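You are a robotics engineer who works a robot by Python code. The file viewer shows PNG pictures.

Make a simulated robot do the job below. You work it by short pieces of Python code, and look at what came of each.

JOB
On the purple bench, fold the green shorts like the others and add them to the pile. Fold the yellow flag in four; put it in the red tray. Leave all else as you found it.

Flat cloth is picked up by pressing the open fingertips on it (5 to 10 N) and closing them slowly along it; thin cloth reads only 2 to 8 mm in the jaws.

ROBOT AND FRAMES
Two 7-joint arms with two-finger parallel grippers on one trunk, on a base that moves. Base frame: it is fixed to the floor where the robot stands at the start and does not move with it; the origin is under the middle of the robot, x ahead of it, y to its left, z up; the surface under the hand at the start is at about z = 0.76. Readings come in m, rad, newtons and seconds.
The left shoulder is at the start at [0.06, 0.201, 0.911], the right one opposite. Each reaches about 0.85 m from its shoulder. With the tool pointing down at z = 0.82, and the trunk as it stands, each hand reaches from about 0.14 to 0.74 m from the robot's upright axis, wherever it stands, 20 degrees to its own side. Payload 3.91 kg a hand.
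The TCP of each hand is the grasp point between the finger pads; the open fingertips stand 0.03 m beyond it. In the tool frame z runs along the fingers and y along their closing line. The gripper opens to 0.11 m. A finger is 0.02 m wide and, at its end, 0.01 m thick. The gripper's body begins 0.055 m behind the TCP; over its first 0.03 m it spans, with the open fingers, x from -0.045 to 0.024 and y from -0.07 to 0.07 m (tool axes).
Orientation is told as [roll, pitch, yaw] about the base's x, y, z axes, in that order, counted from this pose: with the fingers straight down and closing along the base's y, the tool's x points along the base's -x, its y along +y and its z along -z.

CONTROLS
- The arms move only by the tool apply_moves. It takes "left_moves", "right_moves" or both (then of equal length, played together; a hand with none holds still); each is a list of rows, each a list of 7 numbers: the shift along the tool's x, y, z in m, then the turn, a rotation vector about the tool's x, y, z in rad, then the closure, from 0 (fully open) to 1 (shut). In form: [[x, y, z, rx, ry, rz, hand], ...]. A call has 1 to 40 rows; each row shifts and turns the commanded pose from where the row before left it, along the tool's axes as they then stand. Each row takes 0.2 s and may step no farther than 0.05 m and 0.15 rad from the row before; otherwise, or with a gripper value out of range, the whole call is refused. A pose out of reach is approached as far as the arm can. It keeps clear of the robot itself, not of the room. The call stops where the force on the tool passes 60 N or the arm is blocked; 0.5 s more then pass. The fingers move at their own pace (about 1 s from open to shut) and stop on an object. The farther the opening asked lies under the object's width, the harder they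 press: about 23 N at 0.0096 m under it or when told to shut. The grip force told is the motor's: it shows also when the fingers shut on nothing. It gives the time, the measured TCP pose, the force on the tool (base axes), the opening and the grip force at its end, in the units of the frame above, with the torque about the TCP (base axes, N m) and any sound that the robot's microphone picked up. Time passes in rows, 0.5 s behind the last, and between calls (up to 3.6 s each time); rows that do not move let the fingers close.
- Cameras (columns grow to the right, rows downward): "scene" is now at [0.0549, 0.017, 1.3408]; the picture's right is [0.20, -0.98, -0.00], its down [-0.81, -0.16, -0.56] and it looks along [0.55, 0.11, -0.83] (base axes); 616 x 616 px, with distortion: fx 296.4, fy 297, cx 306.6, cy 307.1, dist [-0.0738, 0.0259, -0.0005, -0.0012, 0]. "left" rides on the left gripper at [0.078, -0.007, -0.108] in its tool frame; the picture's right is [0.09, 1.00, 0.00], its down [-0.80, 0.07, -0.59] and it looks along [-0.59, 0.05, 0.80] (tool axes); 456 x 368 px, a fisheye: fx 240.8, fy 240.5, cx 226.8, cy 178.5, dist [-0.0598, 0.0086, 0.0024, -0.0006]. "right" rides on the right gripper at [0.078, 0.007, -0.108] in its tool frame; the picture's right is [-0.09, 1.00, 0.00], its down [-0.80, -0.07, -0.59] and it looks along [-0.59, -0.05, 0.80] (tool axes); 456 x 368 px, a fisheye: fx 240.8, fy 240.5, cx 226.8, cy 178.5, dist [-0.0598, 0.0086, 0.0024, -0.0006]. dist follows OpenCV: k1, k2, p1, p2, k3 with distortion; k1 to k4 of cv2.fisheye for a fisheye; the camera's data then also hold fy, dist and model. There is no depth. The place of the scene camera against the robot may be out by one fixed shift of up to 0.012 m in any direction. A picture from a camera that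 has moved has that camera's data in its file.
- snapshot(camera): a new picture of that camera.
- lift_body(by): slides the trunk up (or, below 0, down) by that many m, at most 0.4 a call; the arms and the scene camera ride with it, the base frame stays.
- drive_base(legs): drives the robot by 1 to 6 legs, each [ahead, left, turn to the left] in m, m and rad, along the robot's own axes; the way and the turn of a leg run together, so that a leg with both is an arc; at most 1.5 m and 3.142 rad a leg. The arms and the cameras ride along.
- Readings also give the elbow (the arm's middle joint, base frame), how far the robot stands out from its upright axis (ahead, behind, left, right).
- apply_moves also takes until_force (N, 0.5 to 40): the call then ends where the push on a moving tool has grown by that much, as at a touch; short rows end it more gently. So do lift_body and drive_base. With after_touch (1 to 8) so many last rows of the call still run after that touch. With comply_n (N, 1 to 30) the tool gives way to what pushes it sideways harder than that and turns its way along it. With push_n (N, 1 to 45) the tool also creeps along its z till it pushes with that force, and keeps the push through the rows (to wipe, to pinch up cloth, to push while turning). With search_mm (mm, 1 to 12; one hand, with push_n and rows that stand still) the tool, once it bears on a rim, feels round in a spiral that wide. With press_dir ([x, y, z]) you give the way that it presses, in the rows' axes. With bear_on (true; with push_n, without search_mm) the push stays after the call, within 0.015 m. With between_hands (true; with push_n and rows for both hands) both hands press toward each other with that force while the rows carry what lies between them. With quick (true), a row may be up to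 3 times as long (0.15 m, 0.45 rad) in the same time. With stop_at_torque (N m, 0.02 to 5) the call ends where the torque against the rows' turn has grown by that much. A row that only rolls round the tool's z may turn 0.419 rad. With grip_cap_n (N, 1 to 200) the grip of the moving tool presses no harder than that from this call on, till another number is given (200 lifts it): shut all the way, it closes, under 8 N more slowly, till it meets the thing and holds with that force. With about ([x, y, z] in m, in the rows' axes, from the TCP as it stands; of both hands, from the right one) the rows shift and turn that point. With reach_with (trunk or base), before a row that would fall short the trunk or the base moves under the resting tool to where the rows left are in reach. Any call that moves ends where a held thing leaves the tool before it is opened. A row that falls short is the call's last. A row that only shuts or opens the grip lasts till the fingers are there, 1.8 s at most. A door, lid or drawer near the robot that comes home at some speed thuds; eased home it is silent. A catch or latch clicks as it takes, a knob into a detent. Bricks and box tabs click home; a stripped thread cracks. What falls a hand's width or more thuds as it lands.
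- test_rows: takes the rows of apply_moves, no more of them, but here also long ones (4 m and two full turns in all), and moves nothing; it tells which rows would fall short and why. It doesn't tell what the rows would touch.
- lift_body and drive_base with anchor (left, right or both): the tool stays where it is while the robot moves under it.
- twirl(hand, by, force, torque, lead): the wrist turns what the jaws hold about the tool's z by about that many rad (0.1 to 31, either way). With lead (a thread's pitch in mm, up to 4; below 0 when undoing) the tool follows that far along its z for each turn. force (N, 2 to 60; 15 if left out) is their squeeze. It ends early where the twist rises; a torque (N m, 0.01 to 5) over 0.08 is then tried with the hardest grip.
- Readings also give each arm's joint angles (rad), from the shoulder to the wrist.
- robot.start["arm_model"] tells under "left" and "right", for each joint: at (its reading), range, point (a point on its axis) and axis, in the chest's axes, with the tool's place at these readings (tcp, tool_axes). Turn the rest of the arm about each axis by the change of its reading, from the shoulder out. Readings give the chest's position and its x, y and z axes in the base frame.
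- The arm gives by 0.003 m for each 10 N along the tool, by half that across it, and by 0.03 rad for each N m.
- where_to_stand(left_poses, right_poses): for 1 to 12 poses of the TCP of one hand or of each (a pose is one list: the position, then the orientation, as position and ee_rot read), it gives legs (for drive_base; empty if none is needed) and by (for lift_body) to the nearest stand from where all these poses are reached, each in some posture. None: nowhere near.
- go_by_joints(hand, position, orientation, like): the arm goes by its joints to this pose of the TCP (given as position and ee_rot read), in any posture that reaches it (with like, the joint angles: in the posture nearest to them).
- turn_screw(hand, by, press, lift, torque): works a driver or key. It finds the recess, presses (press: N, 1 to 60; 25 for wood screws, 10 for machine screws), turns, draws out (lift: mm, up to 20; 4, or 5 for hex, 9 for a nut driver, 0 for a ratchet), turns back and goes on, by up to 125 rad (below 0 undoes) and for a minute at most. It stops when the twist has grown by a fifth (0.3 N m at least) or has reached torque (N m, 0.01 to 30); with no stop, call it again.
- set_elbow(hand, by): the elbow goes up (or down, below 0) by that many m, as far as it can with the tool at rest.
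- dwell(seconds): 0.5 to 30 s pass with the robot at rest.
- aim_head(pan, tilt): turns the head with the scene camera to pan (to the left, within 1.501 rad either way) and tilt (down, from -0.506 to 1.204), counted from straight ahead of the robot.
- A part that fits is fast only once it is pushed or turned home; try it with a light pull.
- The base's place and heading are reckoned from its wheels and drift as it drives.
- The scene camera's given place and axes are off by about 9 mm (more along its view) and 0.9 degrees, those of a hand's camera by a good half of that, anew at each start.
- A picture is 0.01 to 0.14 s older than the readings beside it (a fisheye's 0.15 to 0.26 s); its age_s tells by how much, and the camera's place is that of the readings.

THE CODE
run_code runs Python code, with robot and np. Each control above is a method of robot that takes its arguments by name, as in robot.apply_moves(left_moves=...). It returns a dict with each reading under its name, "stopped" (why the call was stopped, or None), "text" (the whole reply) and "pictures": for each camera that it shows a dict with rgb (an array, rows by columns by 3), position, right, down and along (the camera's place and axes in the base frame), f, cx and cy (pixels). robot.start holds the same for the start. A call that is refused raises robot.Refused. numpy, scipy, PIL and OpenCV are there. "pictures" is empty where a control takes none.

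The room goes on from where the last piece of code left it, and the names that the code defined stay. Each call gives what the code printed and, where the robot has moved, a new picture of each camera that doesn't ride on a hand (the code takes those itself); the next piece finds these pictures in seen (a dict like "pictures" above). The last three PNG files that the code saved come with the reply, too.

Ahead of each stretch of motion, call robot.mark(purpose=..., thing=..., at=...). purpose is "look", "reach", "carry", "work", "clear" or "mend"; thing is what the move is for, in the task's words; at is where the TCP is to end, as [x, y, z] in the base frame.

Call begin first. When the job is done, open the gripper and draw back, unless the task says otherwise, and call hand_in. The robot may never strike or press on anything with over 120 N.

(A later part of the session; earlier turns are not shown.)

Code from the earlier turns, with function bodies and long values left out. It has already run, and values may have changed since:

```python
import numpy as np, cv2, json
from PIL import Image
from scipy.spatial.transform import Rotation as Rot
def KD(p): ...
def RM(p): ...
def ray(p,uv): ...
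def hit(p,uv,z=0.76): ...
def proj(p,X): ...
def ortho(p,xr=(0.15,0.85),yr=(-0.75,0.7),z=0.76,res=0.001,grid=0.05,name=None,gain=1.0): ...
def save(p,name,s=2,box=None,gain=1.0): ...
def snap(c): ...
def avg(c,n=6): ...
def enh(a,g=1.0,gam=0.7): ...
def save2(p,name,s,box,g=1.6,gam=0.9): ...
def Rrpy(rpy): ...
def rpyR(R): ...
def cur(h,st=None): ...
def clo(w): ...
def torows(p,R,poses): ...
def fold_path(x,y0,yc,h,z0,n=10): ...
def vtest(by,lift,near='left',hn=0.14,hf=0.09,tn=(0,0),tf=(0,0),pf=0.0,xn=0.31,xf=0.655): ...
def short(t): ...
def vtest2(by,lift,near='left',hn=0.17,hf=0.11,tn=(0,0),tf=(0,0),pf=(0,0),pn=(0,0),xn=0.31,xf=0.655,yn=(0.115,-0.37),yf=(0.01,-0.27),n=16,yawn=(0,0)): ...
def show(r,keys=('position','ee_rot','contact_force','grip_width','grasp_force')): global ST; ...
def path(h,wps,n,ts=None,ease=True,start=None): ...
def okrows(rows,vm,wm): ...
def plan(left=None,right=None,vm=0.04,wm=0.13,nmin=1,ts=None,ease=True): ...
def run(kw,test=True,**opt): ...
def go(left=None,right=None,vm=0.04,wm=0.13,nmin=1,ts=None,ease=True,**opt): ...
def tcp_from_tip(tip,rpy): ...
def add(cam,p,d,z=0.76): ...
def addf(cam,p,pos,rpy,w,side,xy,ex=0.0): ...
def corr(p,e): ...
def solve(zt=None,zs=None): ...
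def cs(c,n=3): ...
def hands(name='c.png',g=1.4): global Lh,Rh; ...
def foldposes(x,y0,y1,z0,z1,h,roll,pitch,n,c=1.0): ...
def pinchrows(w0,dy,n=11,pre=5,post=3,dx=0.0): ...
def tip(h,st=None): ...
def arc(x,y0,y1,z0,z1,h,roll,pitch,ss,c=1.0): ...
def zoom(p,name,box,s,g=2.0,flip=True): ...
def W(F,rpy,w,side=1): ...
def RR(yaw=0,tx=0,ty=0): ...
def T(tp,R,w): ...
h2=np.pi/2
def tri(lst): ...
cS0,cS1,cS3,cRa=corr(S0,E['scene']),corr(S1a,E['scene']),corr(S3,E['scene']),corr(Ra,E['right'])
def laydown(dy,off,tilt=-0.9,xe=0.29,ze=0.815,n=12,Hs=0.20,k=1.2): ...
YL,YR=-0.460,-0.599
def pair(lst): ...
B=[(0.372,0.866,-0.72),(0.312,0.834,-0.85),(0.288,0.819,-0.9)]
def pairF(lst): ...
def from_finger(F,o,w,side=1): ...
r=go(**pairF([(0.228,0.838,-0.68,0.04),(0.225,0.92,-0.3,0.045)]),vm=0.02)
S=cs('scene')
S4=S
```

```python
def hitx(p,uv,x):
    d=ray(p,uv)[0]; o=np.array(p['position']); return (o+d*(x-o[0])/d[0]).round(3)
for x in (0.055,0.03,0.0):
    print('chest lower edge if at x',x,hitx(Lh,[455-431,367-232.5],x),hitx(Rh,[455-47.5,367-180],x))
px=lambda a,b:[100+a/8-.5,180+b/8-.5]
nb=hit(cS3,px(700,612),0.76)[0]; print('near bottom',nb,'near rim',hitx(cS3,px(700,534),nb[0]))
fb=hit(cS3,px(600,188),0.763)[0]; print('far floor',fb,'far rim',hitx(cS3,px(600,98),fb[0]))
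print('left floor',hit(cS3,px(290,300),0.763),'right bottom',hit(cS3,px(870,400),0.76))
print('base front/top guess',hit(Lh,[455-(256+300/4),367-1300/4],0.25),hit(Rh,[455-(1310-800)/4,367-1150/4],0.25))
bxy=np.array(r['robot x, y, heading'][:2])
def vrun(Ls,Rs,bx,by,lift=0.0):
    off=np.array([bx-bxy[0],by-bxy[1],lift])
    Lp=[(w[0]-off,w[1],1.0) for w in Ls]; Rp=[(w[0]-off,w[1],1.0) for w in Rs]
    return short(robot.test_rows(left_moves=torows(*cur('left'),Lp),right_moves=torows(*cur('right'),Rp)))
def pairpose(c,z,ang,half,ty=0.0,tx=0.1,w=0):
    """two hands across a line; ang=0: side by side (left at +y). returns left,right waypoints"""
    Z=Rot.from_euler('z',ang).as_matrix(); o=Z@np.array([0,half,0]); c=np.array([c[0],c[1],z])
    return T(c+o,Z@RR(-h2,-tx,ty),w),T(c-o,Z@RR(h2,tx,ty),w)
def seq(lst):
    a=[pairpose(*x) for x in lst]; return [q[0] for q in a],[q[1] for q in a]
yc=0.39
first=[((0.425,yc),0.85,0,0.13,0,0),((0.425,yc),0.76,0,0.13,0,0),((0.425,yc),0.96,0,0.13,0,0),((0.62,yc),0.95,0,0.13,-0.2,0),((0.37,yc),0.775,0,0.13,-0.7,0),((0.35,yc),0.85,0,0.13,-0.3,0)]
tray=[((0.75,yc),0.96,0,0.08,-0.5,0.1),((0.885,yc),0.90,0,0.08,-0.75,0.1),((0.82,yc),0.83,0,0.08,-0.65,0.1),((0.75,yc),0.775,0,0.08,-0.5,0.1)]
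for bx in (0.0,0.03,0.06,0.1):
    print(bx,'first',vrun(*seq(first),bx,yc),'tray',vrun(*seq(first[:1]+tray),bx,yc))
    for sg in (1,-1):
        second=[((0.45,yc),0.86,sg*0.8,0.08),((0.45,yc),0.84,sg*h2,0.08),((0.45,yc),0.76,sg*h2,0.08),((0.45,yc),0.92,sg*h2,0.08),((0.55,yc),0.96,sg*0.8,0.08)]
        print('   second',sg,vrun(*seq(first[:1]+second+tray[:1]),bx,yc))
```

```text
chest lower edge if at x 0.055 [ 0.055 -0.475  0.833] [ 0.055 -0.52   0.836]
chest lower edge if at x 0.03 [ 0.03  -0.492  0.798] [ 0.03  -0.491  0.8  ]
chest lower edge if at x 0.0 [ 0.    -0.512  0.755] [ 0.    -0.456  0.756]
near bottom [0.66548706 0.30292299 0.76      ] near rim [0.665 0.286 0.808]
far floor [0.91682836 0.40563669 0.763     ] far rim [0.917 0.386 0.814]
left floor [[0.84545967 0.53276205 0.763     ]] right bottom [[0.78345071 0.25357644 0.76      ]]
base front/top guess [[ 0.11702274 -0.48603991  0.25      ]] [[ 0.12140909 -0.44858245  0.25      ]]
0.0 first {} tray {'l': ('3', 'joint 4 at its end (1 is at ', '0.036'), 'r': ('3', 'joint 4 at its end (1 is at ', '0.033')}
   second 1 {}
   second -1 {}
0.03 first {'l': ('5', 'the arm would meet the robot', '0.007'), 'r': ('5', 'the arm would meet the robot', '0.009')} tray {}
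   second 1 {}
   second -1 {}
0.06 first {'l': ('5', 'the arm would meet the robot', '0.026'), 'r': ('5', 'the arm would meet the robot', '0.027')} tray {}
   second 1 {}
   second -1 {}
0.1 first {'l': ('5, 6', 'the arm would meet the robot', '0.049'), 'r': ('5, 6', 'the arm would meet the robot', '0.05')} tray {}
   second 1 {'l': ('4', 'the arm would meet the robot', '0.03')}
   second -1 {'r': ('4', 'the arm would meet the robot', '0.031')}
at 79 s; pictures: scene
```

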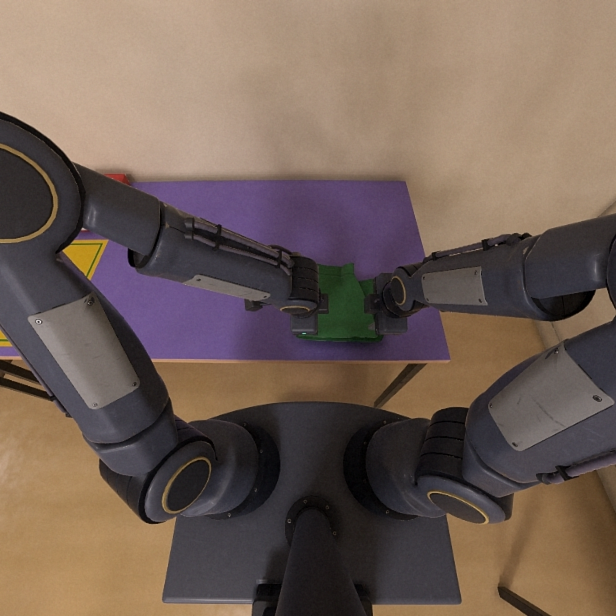

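```python
print('left feet',hit(S4,[[100,401],[63,400],[378,405]],0.0))
print('right leg top',hit(S4,[[421,364]],0.3),hit(S4,[[421,364]],0.5))
print('grey table corner',hit(cS3,[[82,204],[0,353]],0.76), 'bench left corner',hit(cS3,[[17,401]],0.76))
print('base outline',hit(Rh,[[455-(1000-800)/4,367-878/4],[455-(1250-800)/4,367-930/4],[455-(1305-800)/4,367-1030/4],[455-(1280-800)/4,367-1330/4],[455-(1180-800)/4,367-1405/4],[455-(900-800)/4,367-1330/4]],0.25)-[*bxy,0])
zoom(S4,'a.png',(0,330,200,450),6,g=1.6,flip=False)
zoom(cS3,'b.png',(0,330,200,480),6,g=1.6,flip=False)
```

```text
left feet [[ 0.22719904  0.60813551  0.        ]
 [ 0.2258997   0.80826759  0.        ]
 [ 0.23683675 -0.80765209  0.        ]]
right leg top [[ 0.34734278 -0.94167598  0.3       ]] [[ 0.2780517  -0.86208916  0.5       ]]
grey table corner [[0.92264174 0.77263595 0.76      ]
 [0.31985147 0.76788998 0.76      ]] bench left corner [[0.1906569 0.6520526 0.76     ]]
base outline [[-0.13265294  0.22118463  0.25      ]
 [ 0.15193806  0.22238269  0.25      ]
 [ 0.22112772  0.1291852   0.25      ]
 [ 0.22350557 -0.14889881  0.25      ]
 [ 0.14268652 -0.23246549  0.25      ]
 [-0.12500761 -0.24656146  0.25      ]]
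at 79 s; pictures: a.png, b.png
```

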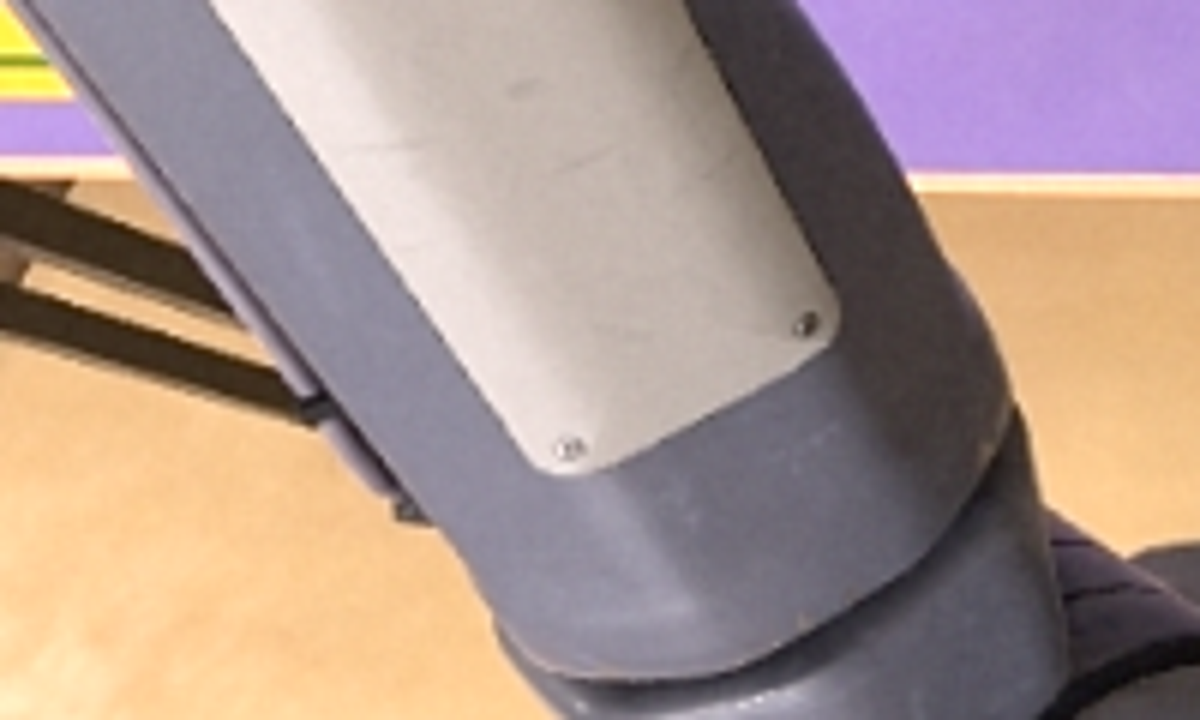

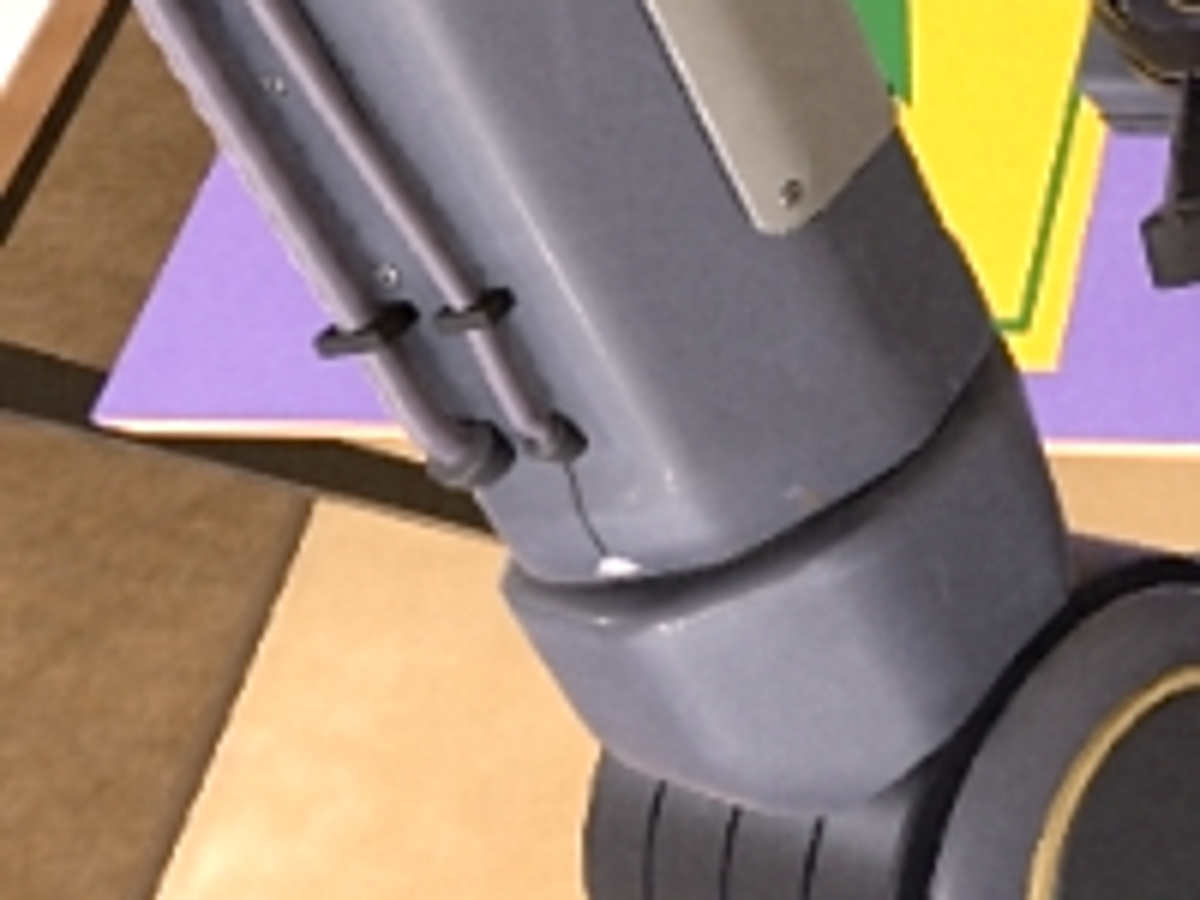

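```python
first=[((0.425,yc),0.85,0,0.13,0,0),((0.425,yc),0.76,0,0.13,0,0),((0.425,yc),0.96,0,0.13,0,0),((0.64,yc),0.95,0,0.13,-0.2,0),((0.415,yc),0.772,0,0.13,-0.7,0),((0.385,yc),0.79,0,0.13,-0.55,0),((0.40,yc),0.85,0,0.13,-0.3,0)]
tray=[((0.75,yc),0.96,0,0.08,-0.5,0.1),((0.885,yc),0.90,0,0.08,-0.75,0.1),((0.82,yc),0.83,0,0.08,-0.65,0.1),((0.75,yc),0.775,0,0.08,-0.5,0.1)]
for bx,by in ((0.02,0.28),(0.04,0.28),(0.06,0.28),(0.08,0.27)):
    print(bx,by,'first',vrun(*seq(first),bx,by),'tray',vrun(*seq(first[:1]+tray),bx,by))
    for sg in (1,-1):
        second=[((0.5,yc),0.86,sg*0.8,0.08),((0.5,yc),0.84,sg*h2,0.08),((0.5,yc),0.76,sg*h2,0.08),((0.5,yc),0.92,sg*h2,0.08),((0.6,yc),0.96,sg*0.8,0.08)]
        print('   second',sg,vrun(*seq(first[:1]+second+tray),bx,by))
```

```text
0.02 0.28 first {} tray {'r': ('3, 4', 'joint 4 at its end (1 is at ', '0.045')}
   second 1 {'r': ('8, 9', 'joint 4 at its end (1 is at ', '0.045')}
   second -1 {'r': ('8, 9', 'joint 4 at its end (1 is at ', '0.045')}
0.04 0.28 first {} tray {'r': ('3', 'joint 4 at its end (1 is at ', '0.013')}
   second 1 {'r': ('8', 'joint 4 at its end (1 is at ', '0.013')}
   second -1 {'r': ('8', 'joint 4 at its end (1 is at ', '0.013')}
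0.06 0.28 first {} tray {}
   second 1 {}
   second -1 {}
0.08 0.27 first {'l': ('5', 'the arm would meet the robot', '0.008'), 'r': ('5', 'the arm would meet the robot', '0.012')} tray {}
   second 1 {}
   second -1 {}
at 79 s; pictures: scene
```

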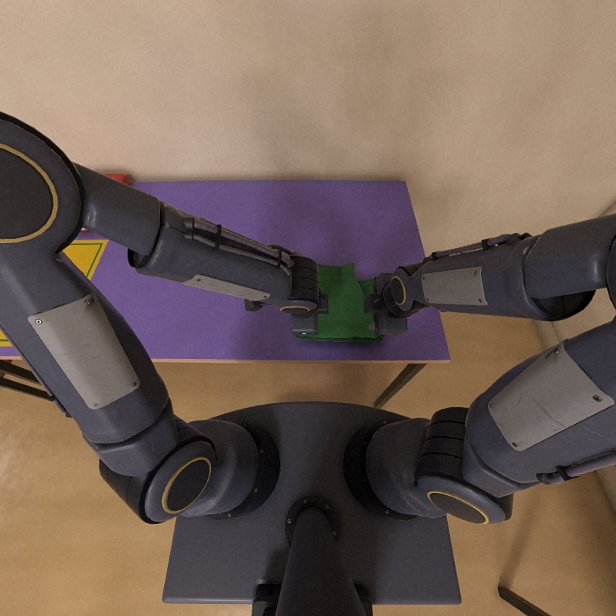

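```python
zoom(Lh,'a.png',(80,150,300,340),6,g=1.8)
zoom(Rh,'b.png',(170,145,370,355),6,g=1.8)
f=lambda u,v:np.array([455-u,367-v])
print('waist outer corner',tri([(Lh,f(243/2,402/2)),(Rh,f((1624-912)/2,508/2)),(S4,proj(S4,[0.484,-0.588,0.81])[0])]))
```

```text
waist outer corner (array([ 0.4643, -0.5796,  0.8398]), [[-1.3, 1.2], [0.9, -1.1], [-1.1, -1.1]])
at 79 s; pictures: a.png, b.png
```

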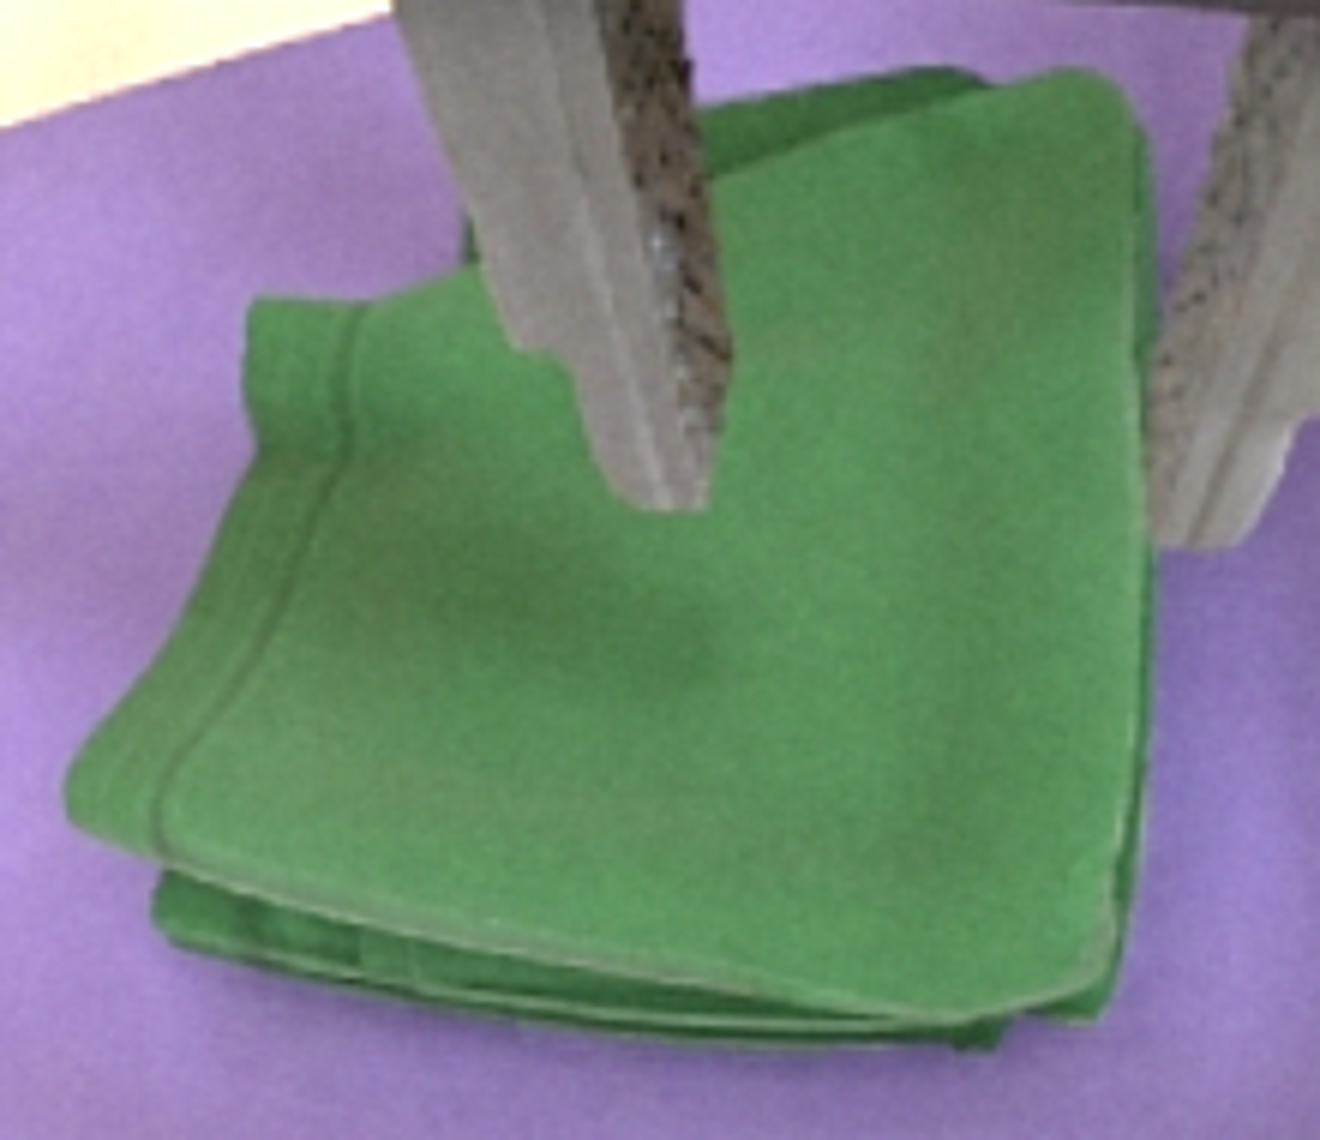

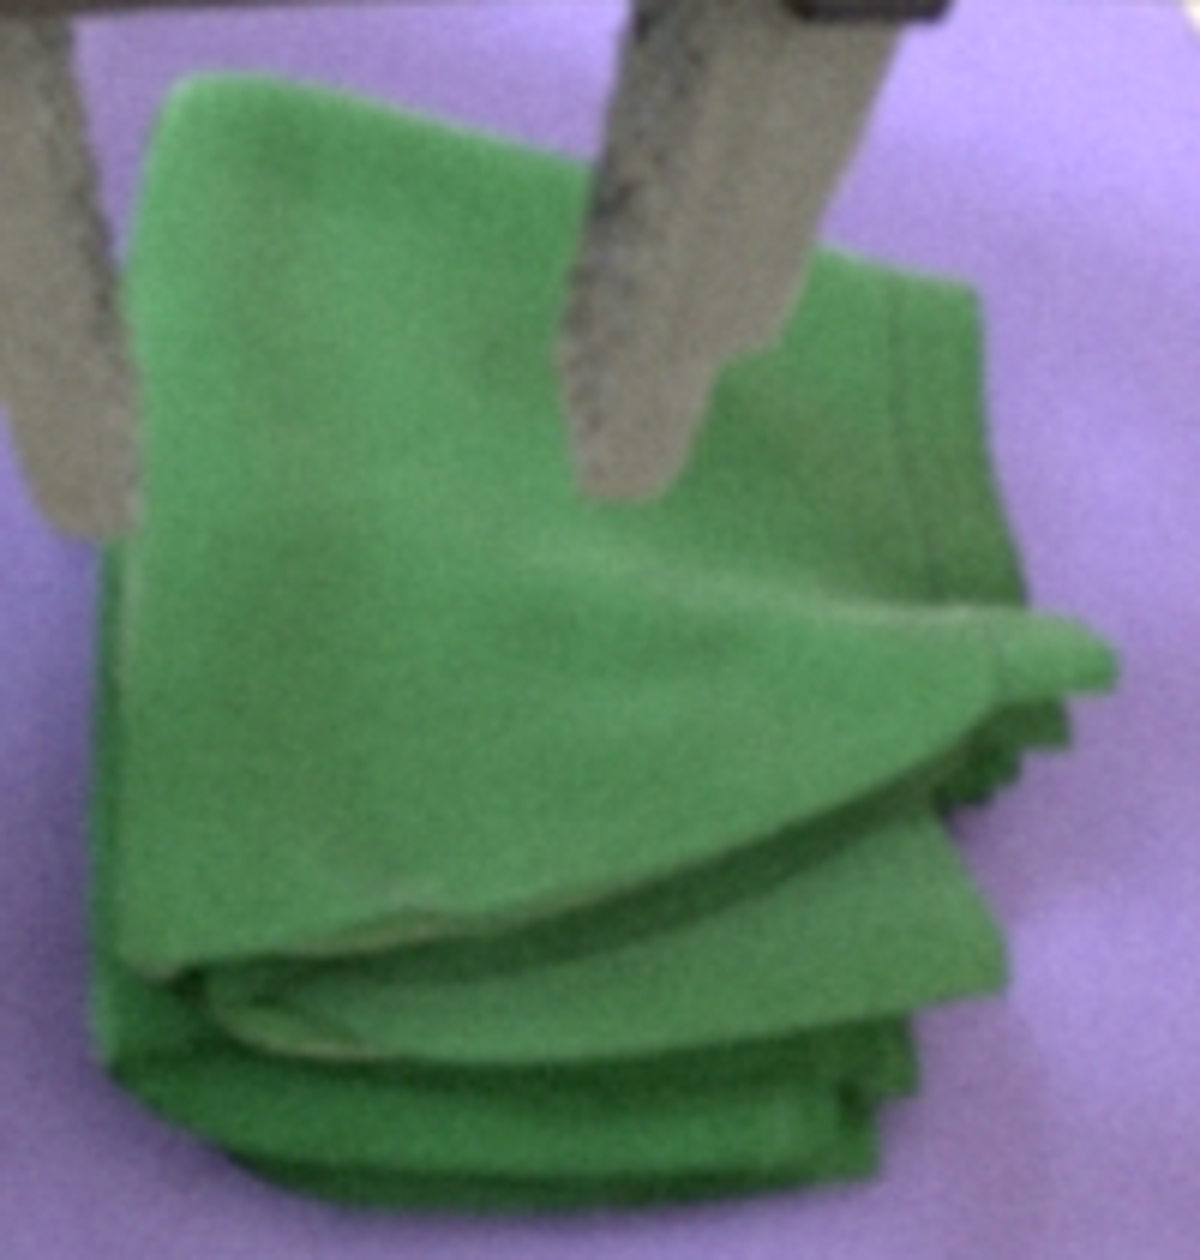

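```python
robot.mark(purpose='reach',thing='yellow flag',at=[0.425,0.52,0.83])
r=robot.drive_base(legs=[[0.174,0.743,-0.009]]); show(r); print(r['robot x, y, heading'],r['chest position'])
S=cs('scene'); ortho(S,name='a.png',xr=(0.15,1.0),yr=(0.0,0.8),z=0.761,res=0.0008,grid=0.05,gain=1.2)
hands(g=1.2)
ortho(Lh,name='b.png',xr=(0.18,0.7),yr=(0.15,0.6),z=0.761,res=0.0005,grid=0.02,gain=1.0)
```

```text
t 83.1 stopped: None
  left position=[0.4122, 0.2908, 0.9551] ee_rot=[0.307, -0.092, -1.616] contact_force=[-0.2, -0.3, 0.6] grip_width=0.0435 grasp_force=0.1
  right position=[0.4101, 0.1461, 0.9549] ee_rot=[-0.311, -0.094, 1.588] contact_force=[-0.2, -0.2, 0.0] grip_width=0.045 grasp_force=0.2
[0.0573, 0.2853, -0.012] [0.0596, 0.2883, 1.0801]
at 83 s; pictures: scene, a.png, c.png, b.png
```

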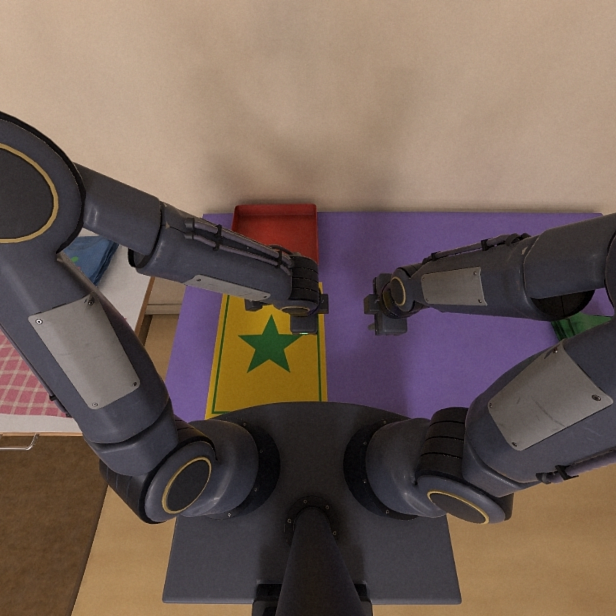

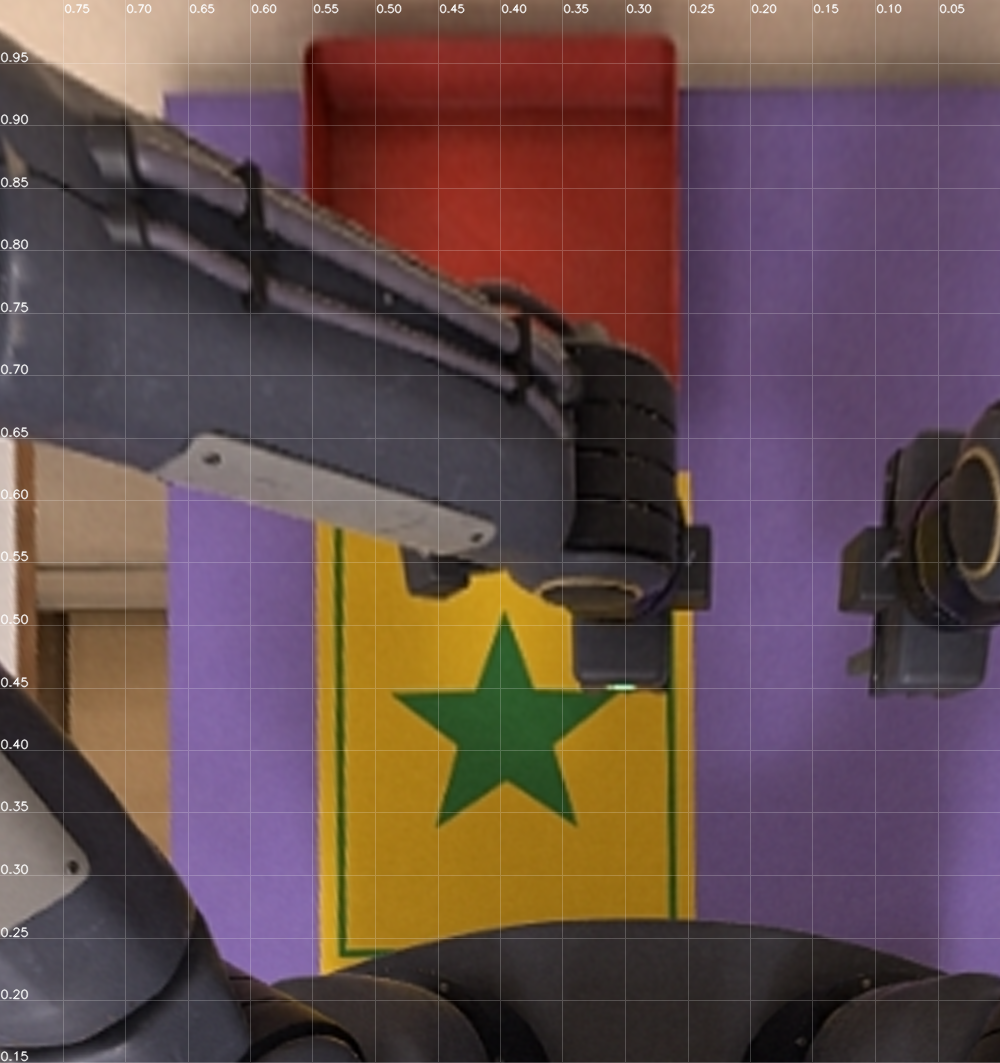

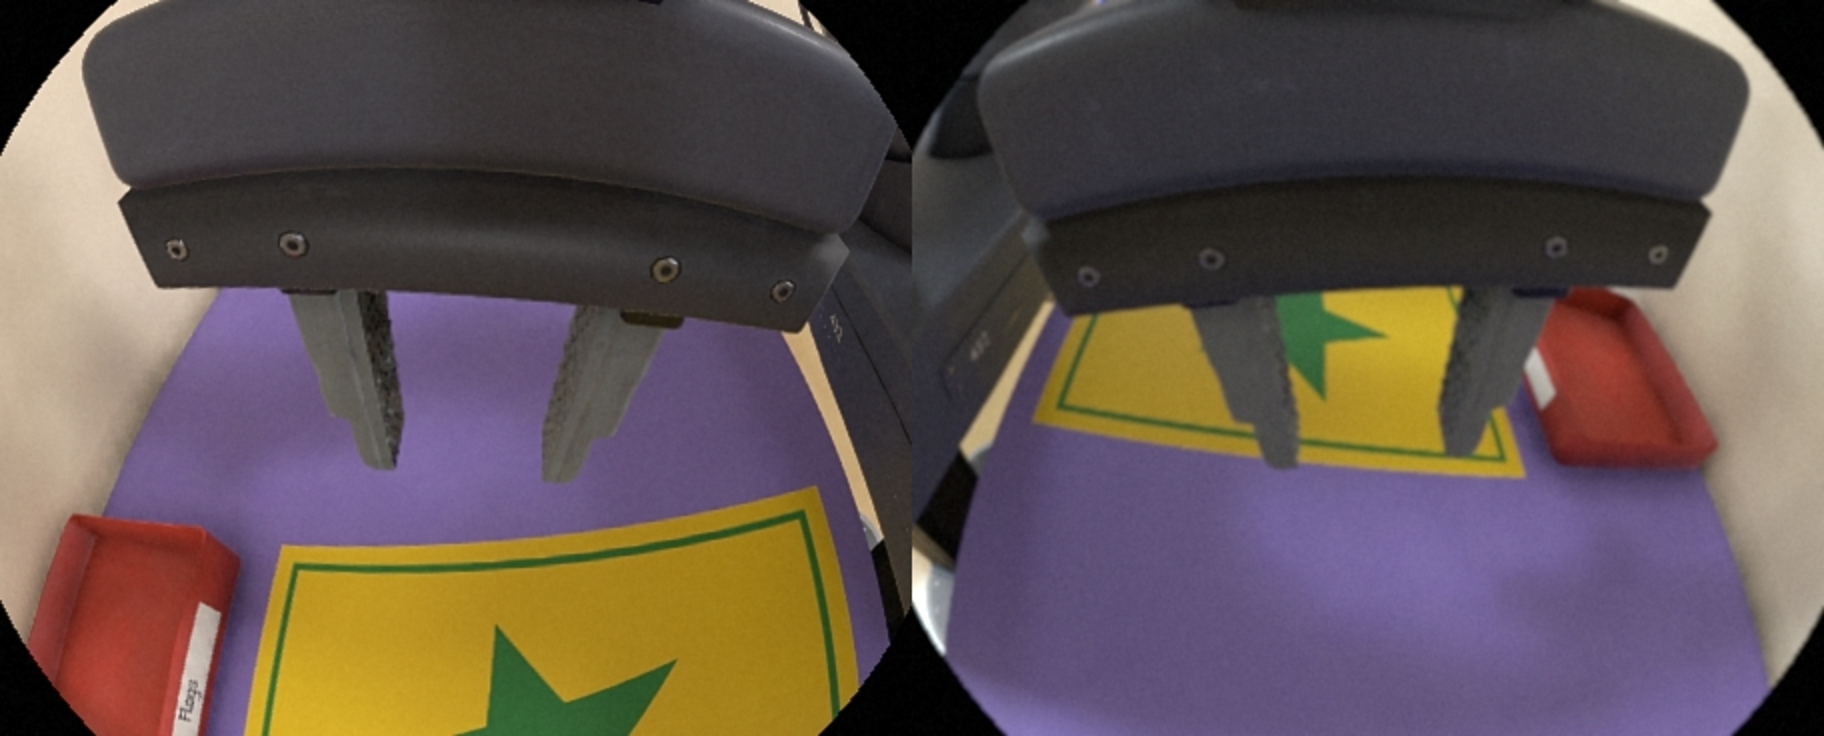

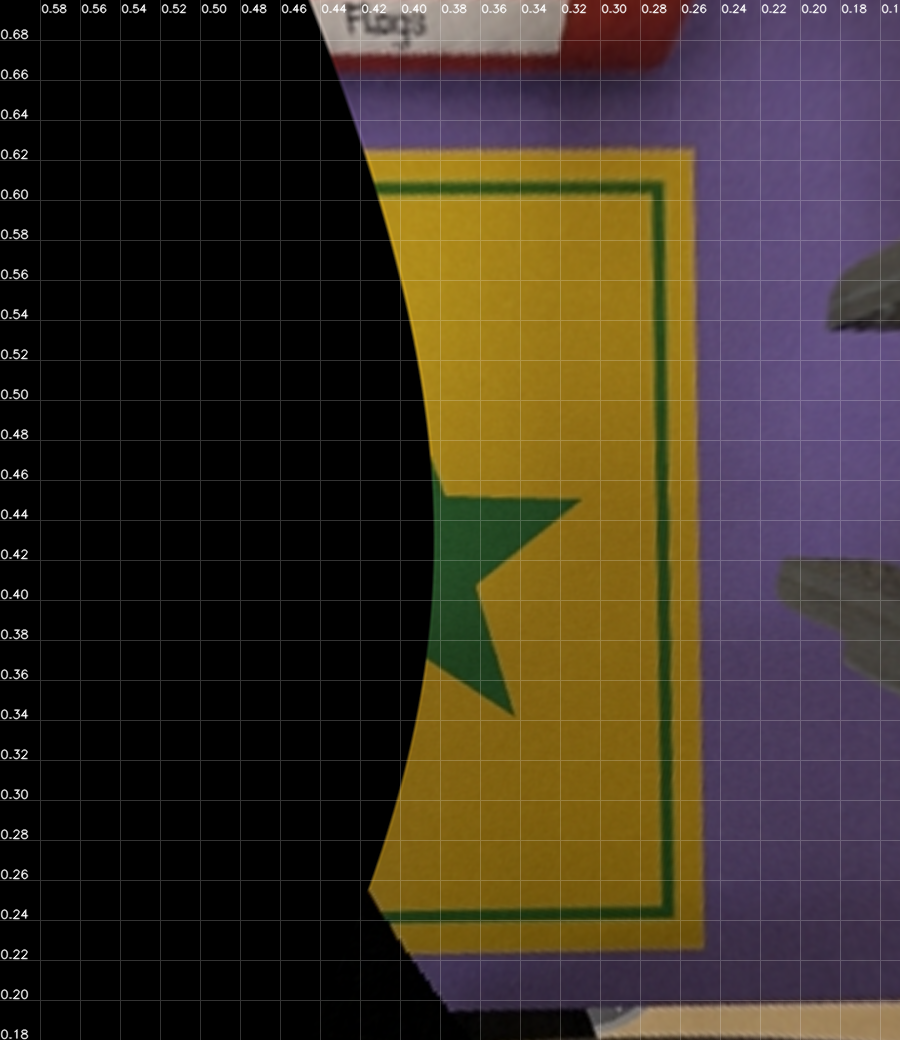

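```python
RL=RR(-h2+0.01); RRt=RR(h2+0.01)
robot.mark(purpose='reach',thing='yellow flag, ends of its middle line',at=[0.423,0.53,0.79])
r=go(left=[T([0.423,0.50,0.87],RR(-h2,0,-0.05),0.042),T([0.423,0.530,0.805],RL,0.042)],right=[T([0.425,0.255,0.87],RR(h2,0,-0.05),0.042),T([0.425,0.270,0.805],RRt,0.042)])
hands(g=1.2)
ortho(Lh,name='a.png',xr=(0.18,0.7),yr=(0.4,0.65),z=0.761,res=0.0005,grid=0.02,gain=1.0)
ortho(Rh,name='b.png',xr=(0.18,0.7),yr=(0.15,0.4),z=0.761,res=0.0005,grid=0.02,gain=1.0)
```

```text
t 86.3 stopped: None
  left position=[0.4238, 0.5296, 0.8349] ee_rot=[0.0, 0.0, -1.566] contact_force=[-0.2, -0.3, 0.0] grip_width=0.0435 grasp_force=0.1
  right position=[0.4248, 0.2704, 0.8349] ee_rot=[0.002, 0.002, 1.583] contact_force=[-0.1, 0.1, 0.3] grip_width=0.042 grasp_force=0.0
  >> left joints allow a turn about the tool's z of: [2.443, -5.76]
  >> right joints allow a turn about the tool's z of: [5.061, -2.967]
at 86 s; pictures: scene, c.png, a.png, b.png
```

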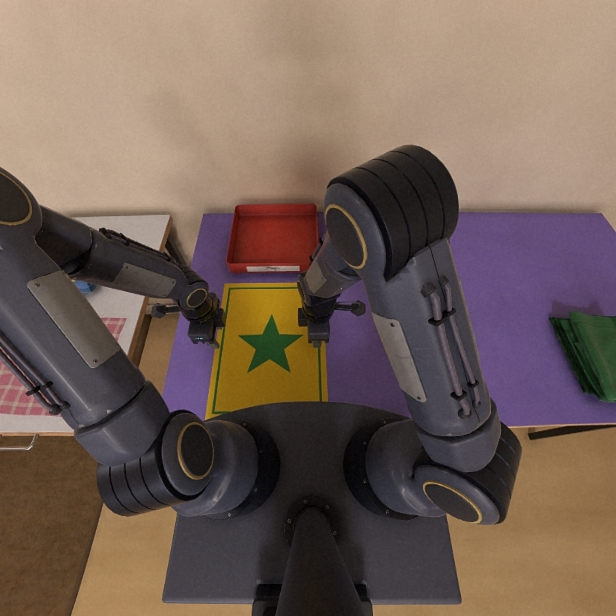

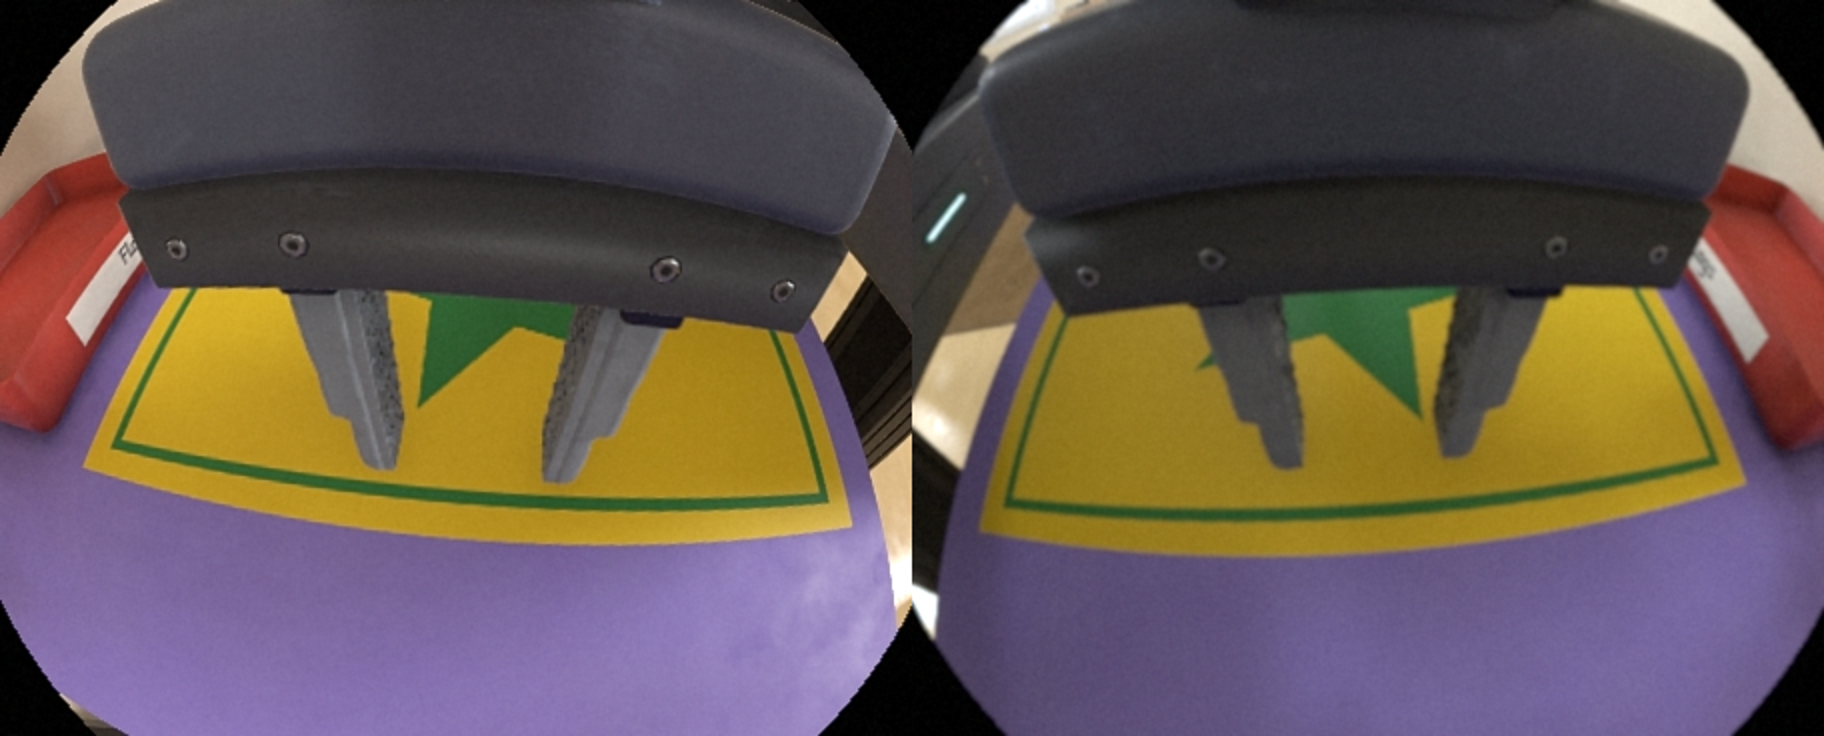

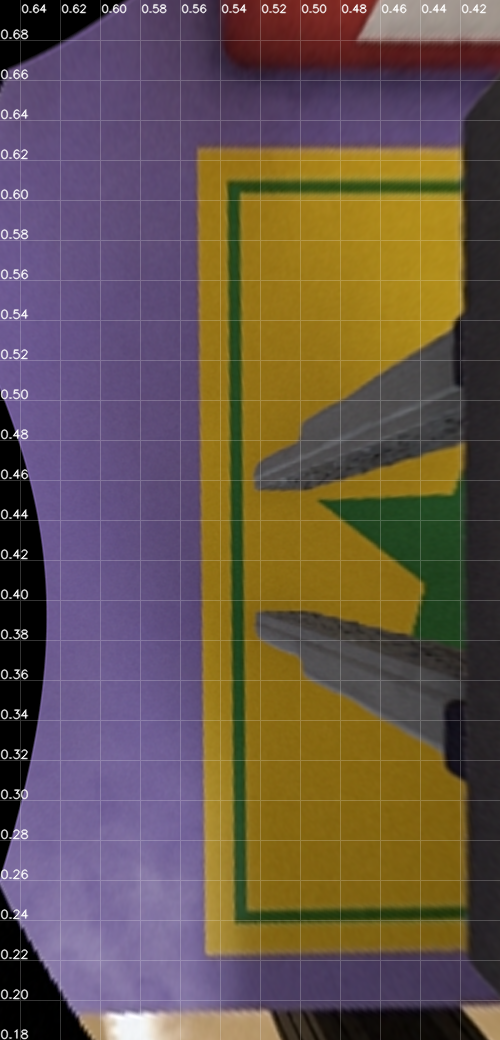

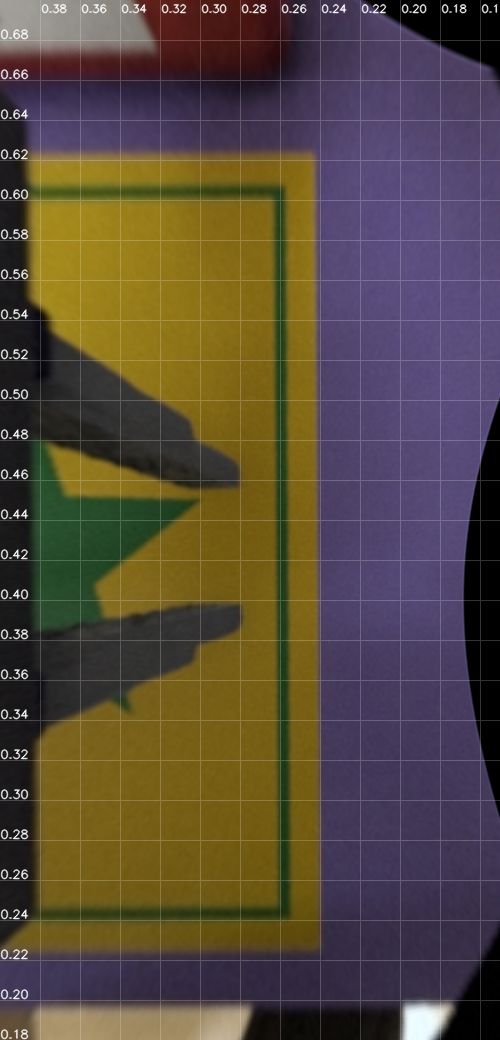

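```python
YL,YR=0.528,0.265
r=go(left=[T([0.424,YL,0.78],RL,0.0435),T([0.424,YL,0.755],RL,0.0435)],right=[T([0.4245,YR,0.78],RRt,0.0435),T([0.4245,YR,0.755],RRt,0.0435)],vm=0.008,ease=False,until_force=3)
r=run(dict(left_moves=pinchrows(0.0435,0,n=10,pre=5),right_moves=pinchrows(0.0435,0,n=10,pre=5)),test=False,push_n=7)
hands(g=1.2)
```

```text
t 89.0 stopped: stopped in row 7 (right hand): the force on the tool changed by as much as was asked; the commanded pose now lies on the row's line, as far along as the tool got
  left position=[0.4236, 0.5282, 0.7913] ee_rot=[-0.002, 0.0, -1.557] contact_force=[-0.1, 0.0, 0.6] grip_width=0.0435 grasp_force=0.1
  right position=[0.4254, 0.2655, 0.7913] ee_rot=[0.002, 0.002, 1.583] contact_force=[-0.1, 0.3, 2.3] grip_width=0.0418 grasp_force=0.0
  >> left joints allow a turn about the tool's z of: [2.443, -5.76]
  >> right joints allow a turn about the tool's z of: [5.061, -2.967]
  >> stopped in row 7 (right hand): the force on the tool changed by as much as was asked; the commanded pose now lies on the row's line, as far along as the tool got
t 95.4 stopped: None
  left position=[0.4237, 0.5281, 0.7912] ee_rot=[0.0, -0.005, -1.559] contact_force=[-0.5, -1.3, 9.3] grip_width=0.0 grasp_force=18.1
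  right position=[0.4249, 0.2651, 0.7913] ee_rot=[-0.002, -0.002, 1.581] contact_force=[0.1, 0.5, 6.7] grip_width=0.0018 grasp_force=23.0
  >> left joints allow a turn about the tool's z of: [2.443, -5.76]
  >> right joints allow a turn about the tool's z of: [5.061, -2.967]
at 95 s; pictures: scene, c.png
```

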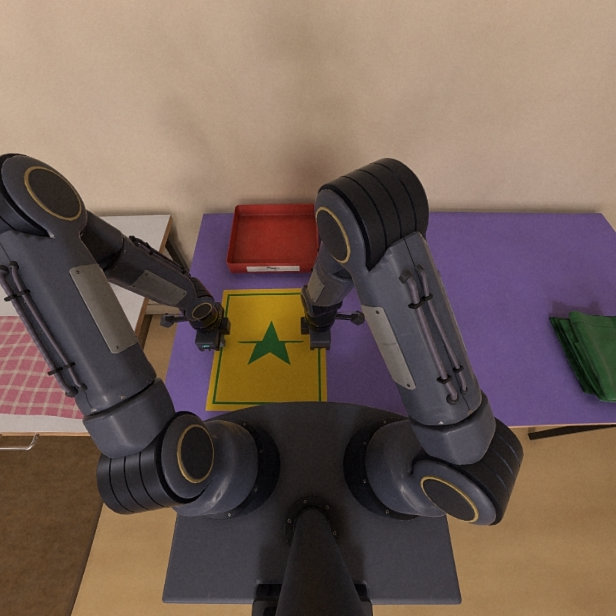

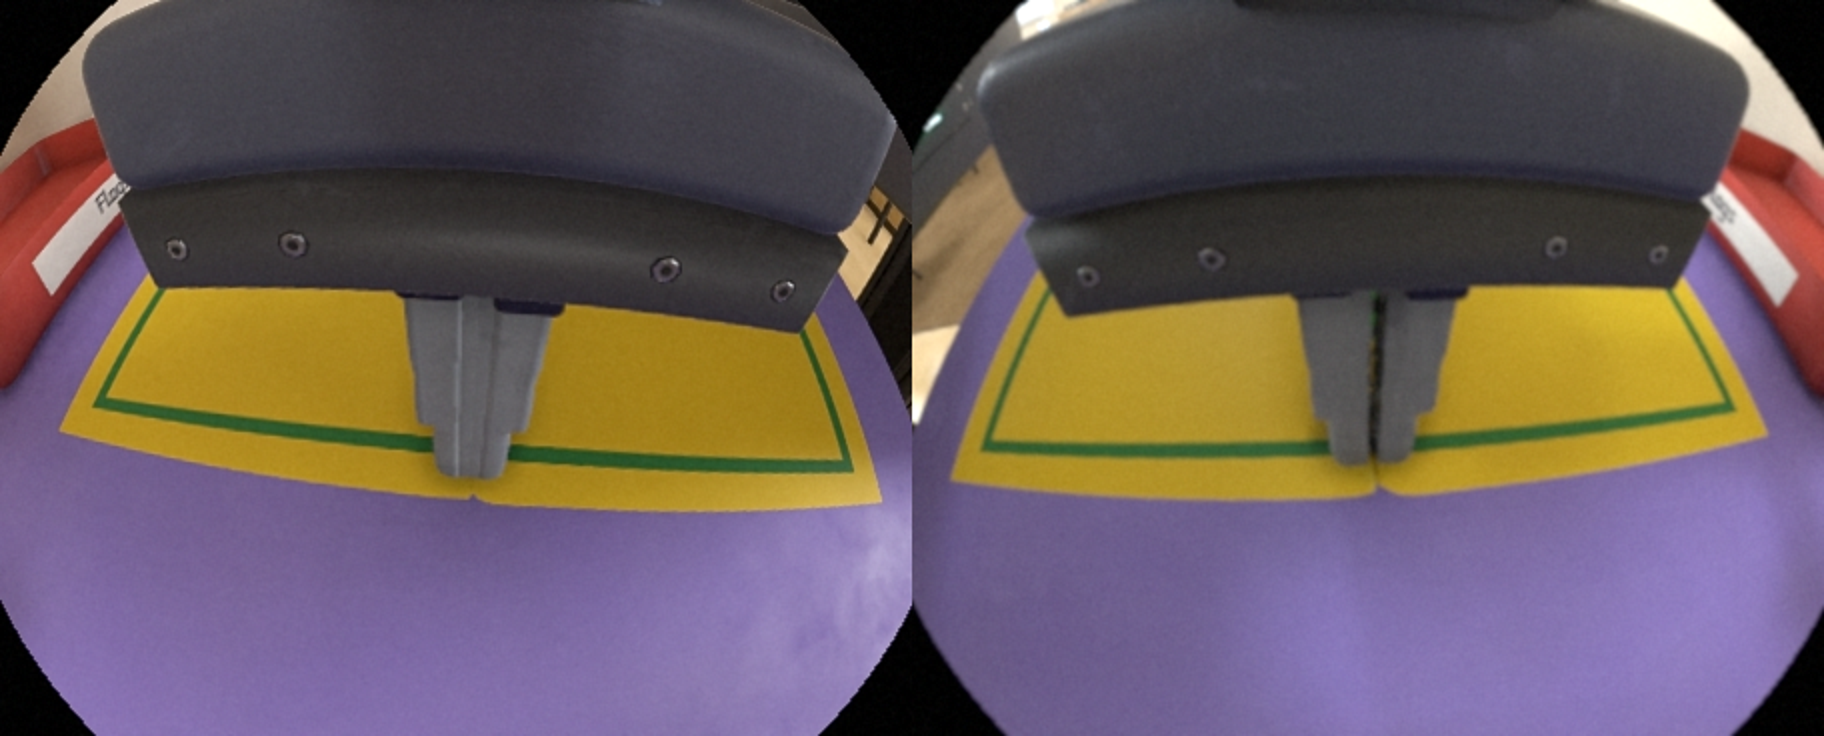

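```python
print('L corners',hit(Lh,[f(61/2,431/2),f(881/2,502/2)],0.761).round(4))
print('R corners',hit(Rh,[f((951-912)/2,479/2),f((1767-912)/2,435/2)],0.761).round(4))
robot.mark(purpose='work',thing='yellow flag, first fold',at=[0.40,0.528,0.795])
r=go(left=[T([0.43,YL-0.0005,0.84],RL,0)],right=[T([0.43,YR+0.0005,0.84],RRt,0)],vm=0.016)
hands(g=1.2)
```

```text
L corners [[0.6001 0.5516 0.761 ]
 [0.2469 0.55   0.761 ]]
R corners [[0.2456 0.2439 0.761 ]
 [0.6033 0.2444 0.761 ]]
t 97.3 stopped: None
  left position=[0.43, 0.5272, 0.8683] ee_rot=[-0.002, 0.004, -1.557] contact_force=[-0.2, 0.0, 0.5] grip_width=0.0 grasp_force=17.8
  right position=[0.4302, 0.2652, 0.8677] ee_rot=[0.002, 0.0, 1.581] contact_force=[-0.4, -0.2, -0.1] grip_width=0.0018 grasp_force=22.8
  >> left joints allow a turn about the tool's z of: [2.269, -5.585]
  >> right joints allow a turn about the tool's z of: [5.061, -2.793]
at 97 s; pictures: scene, c.png
```

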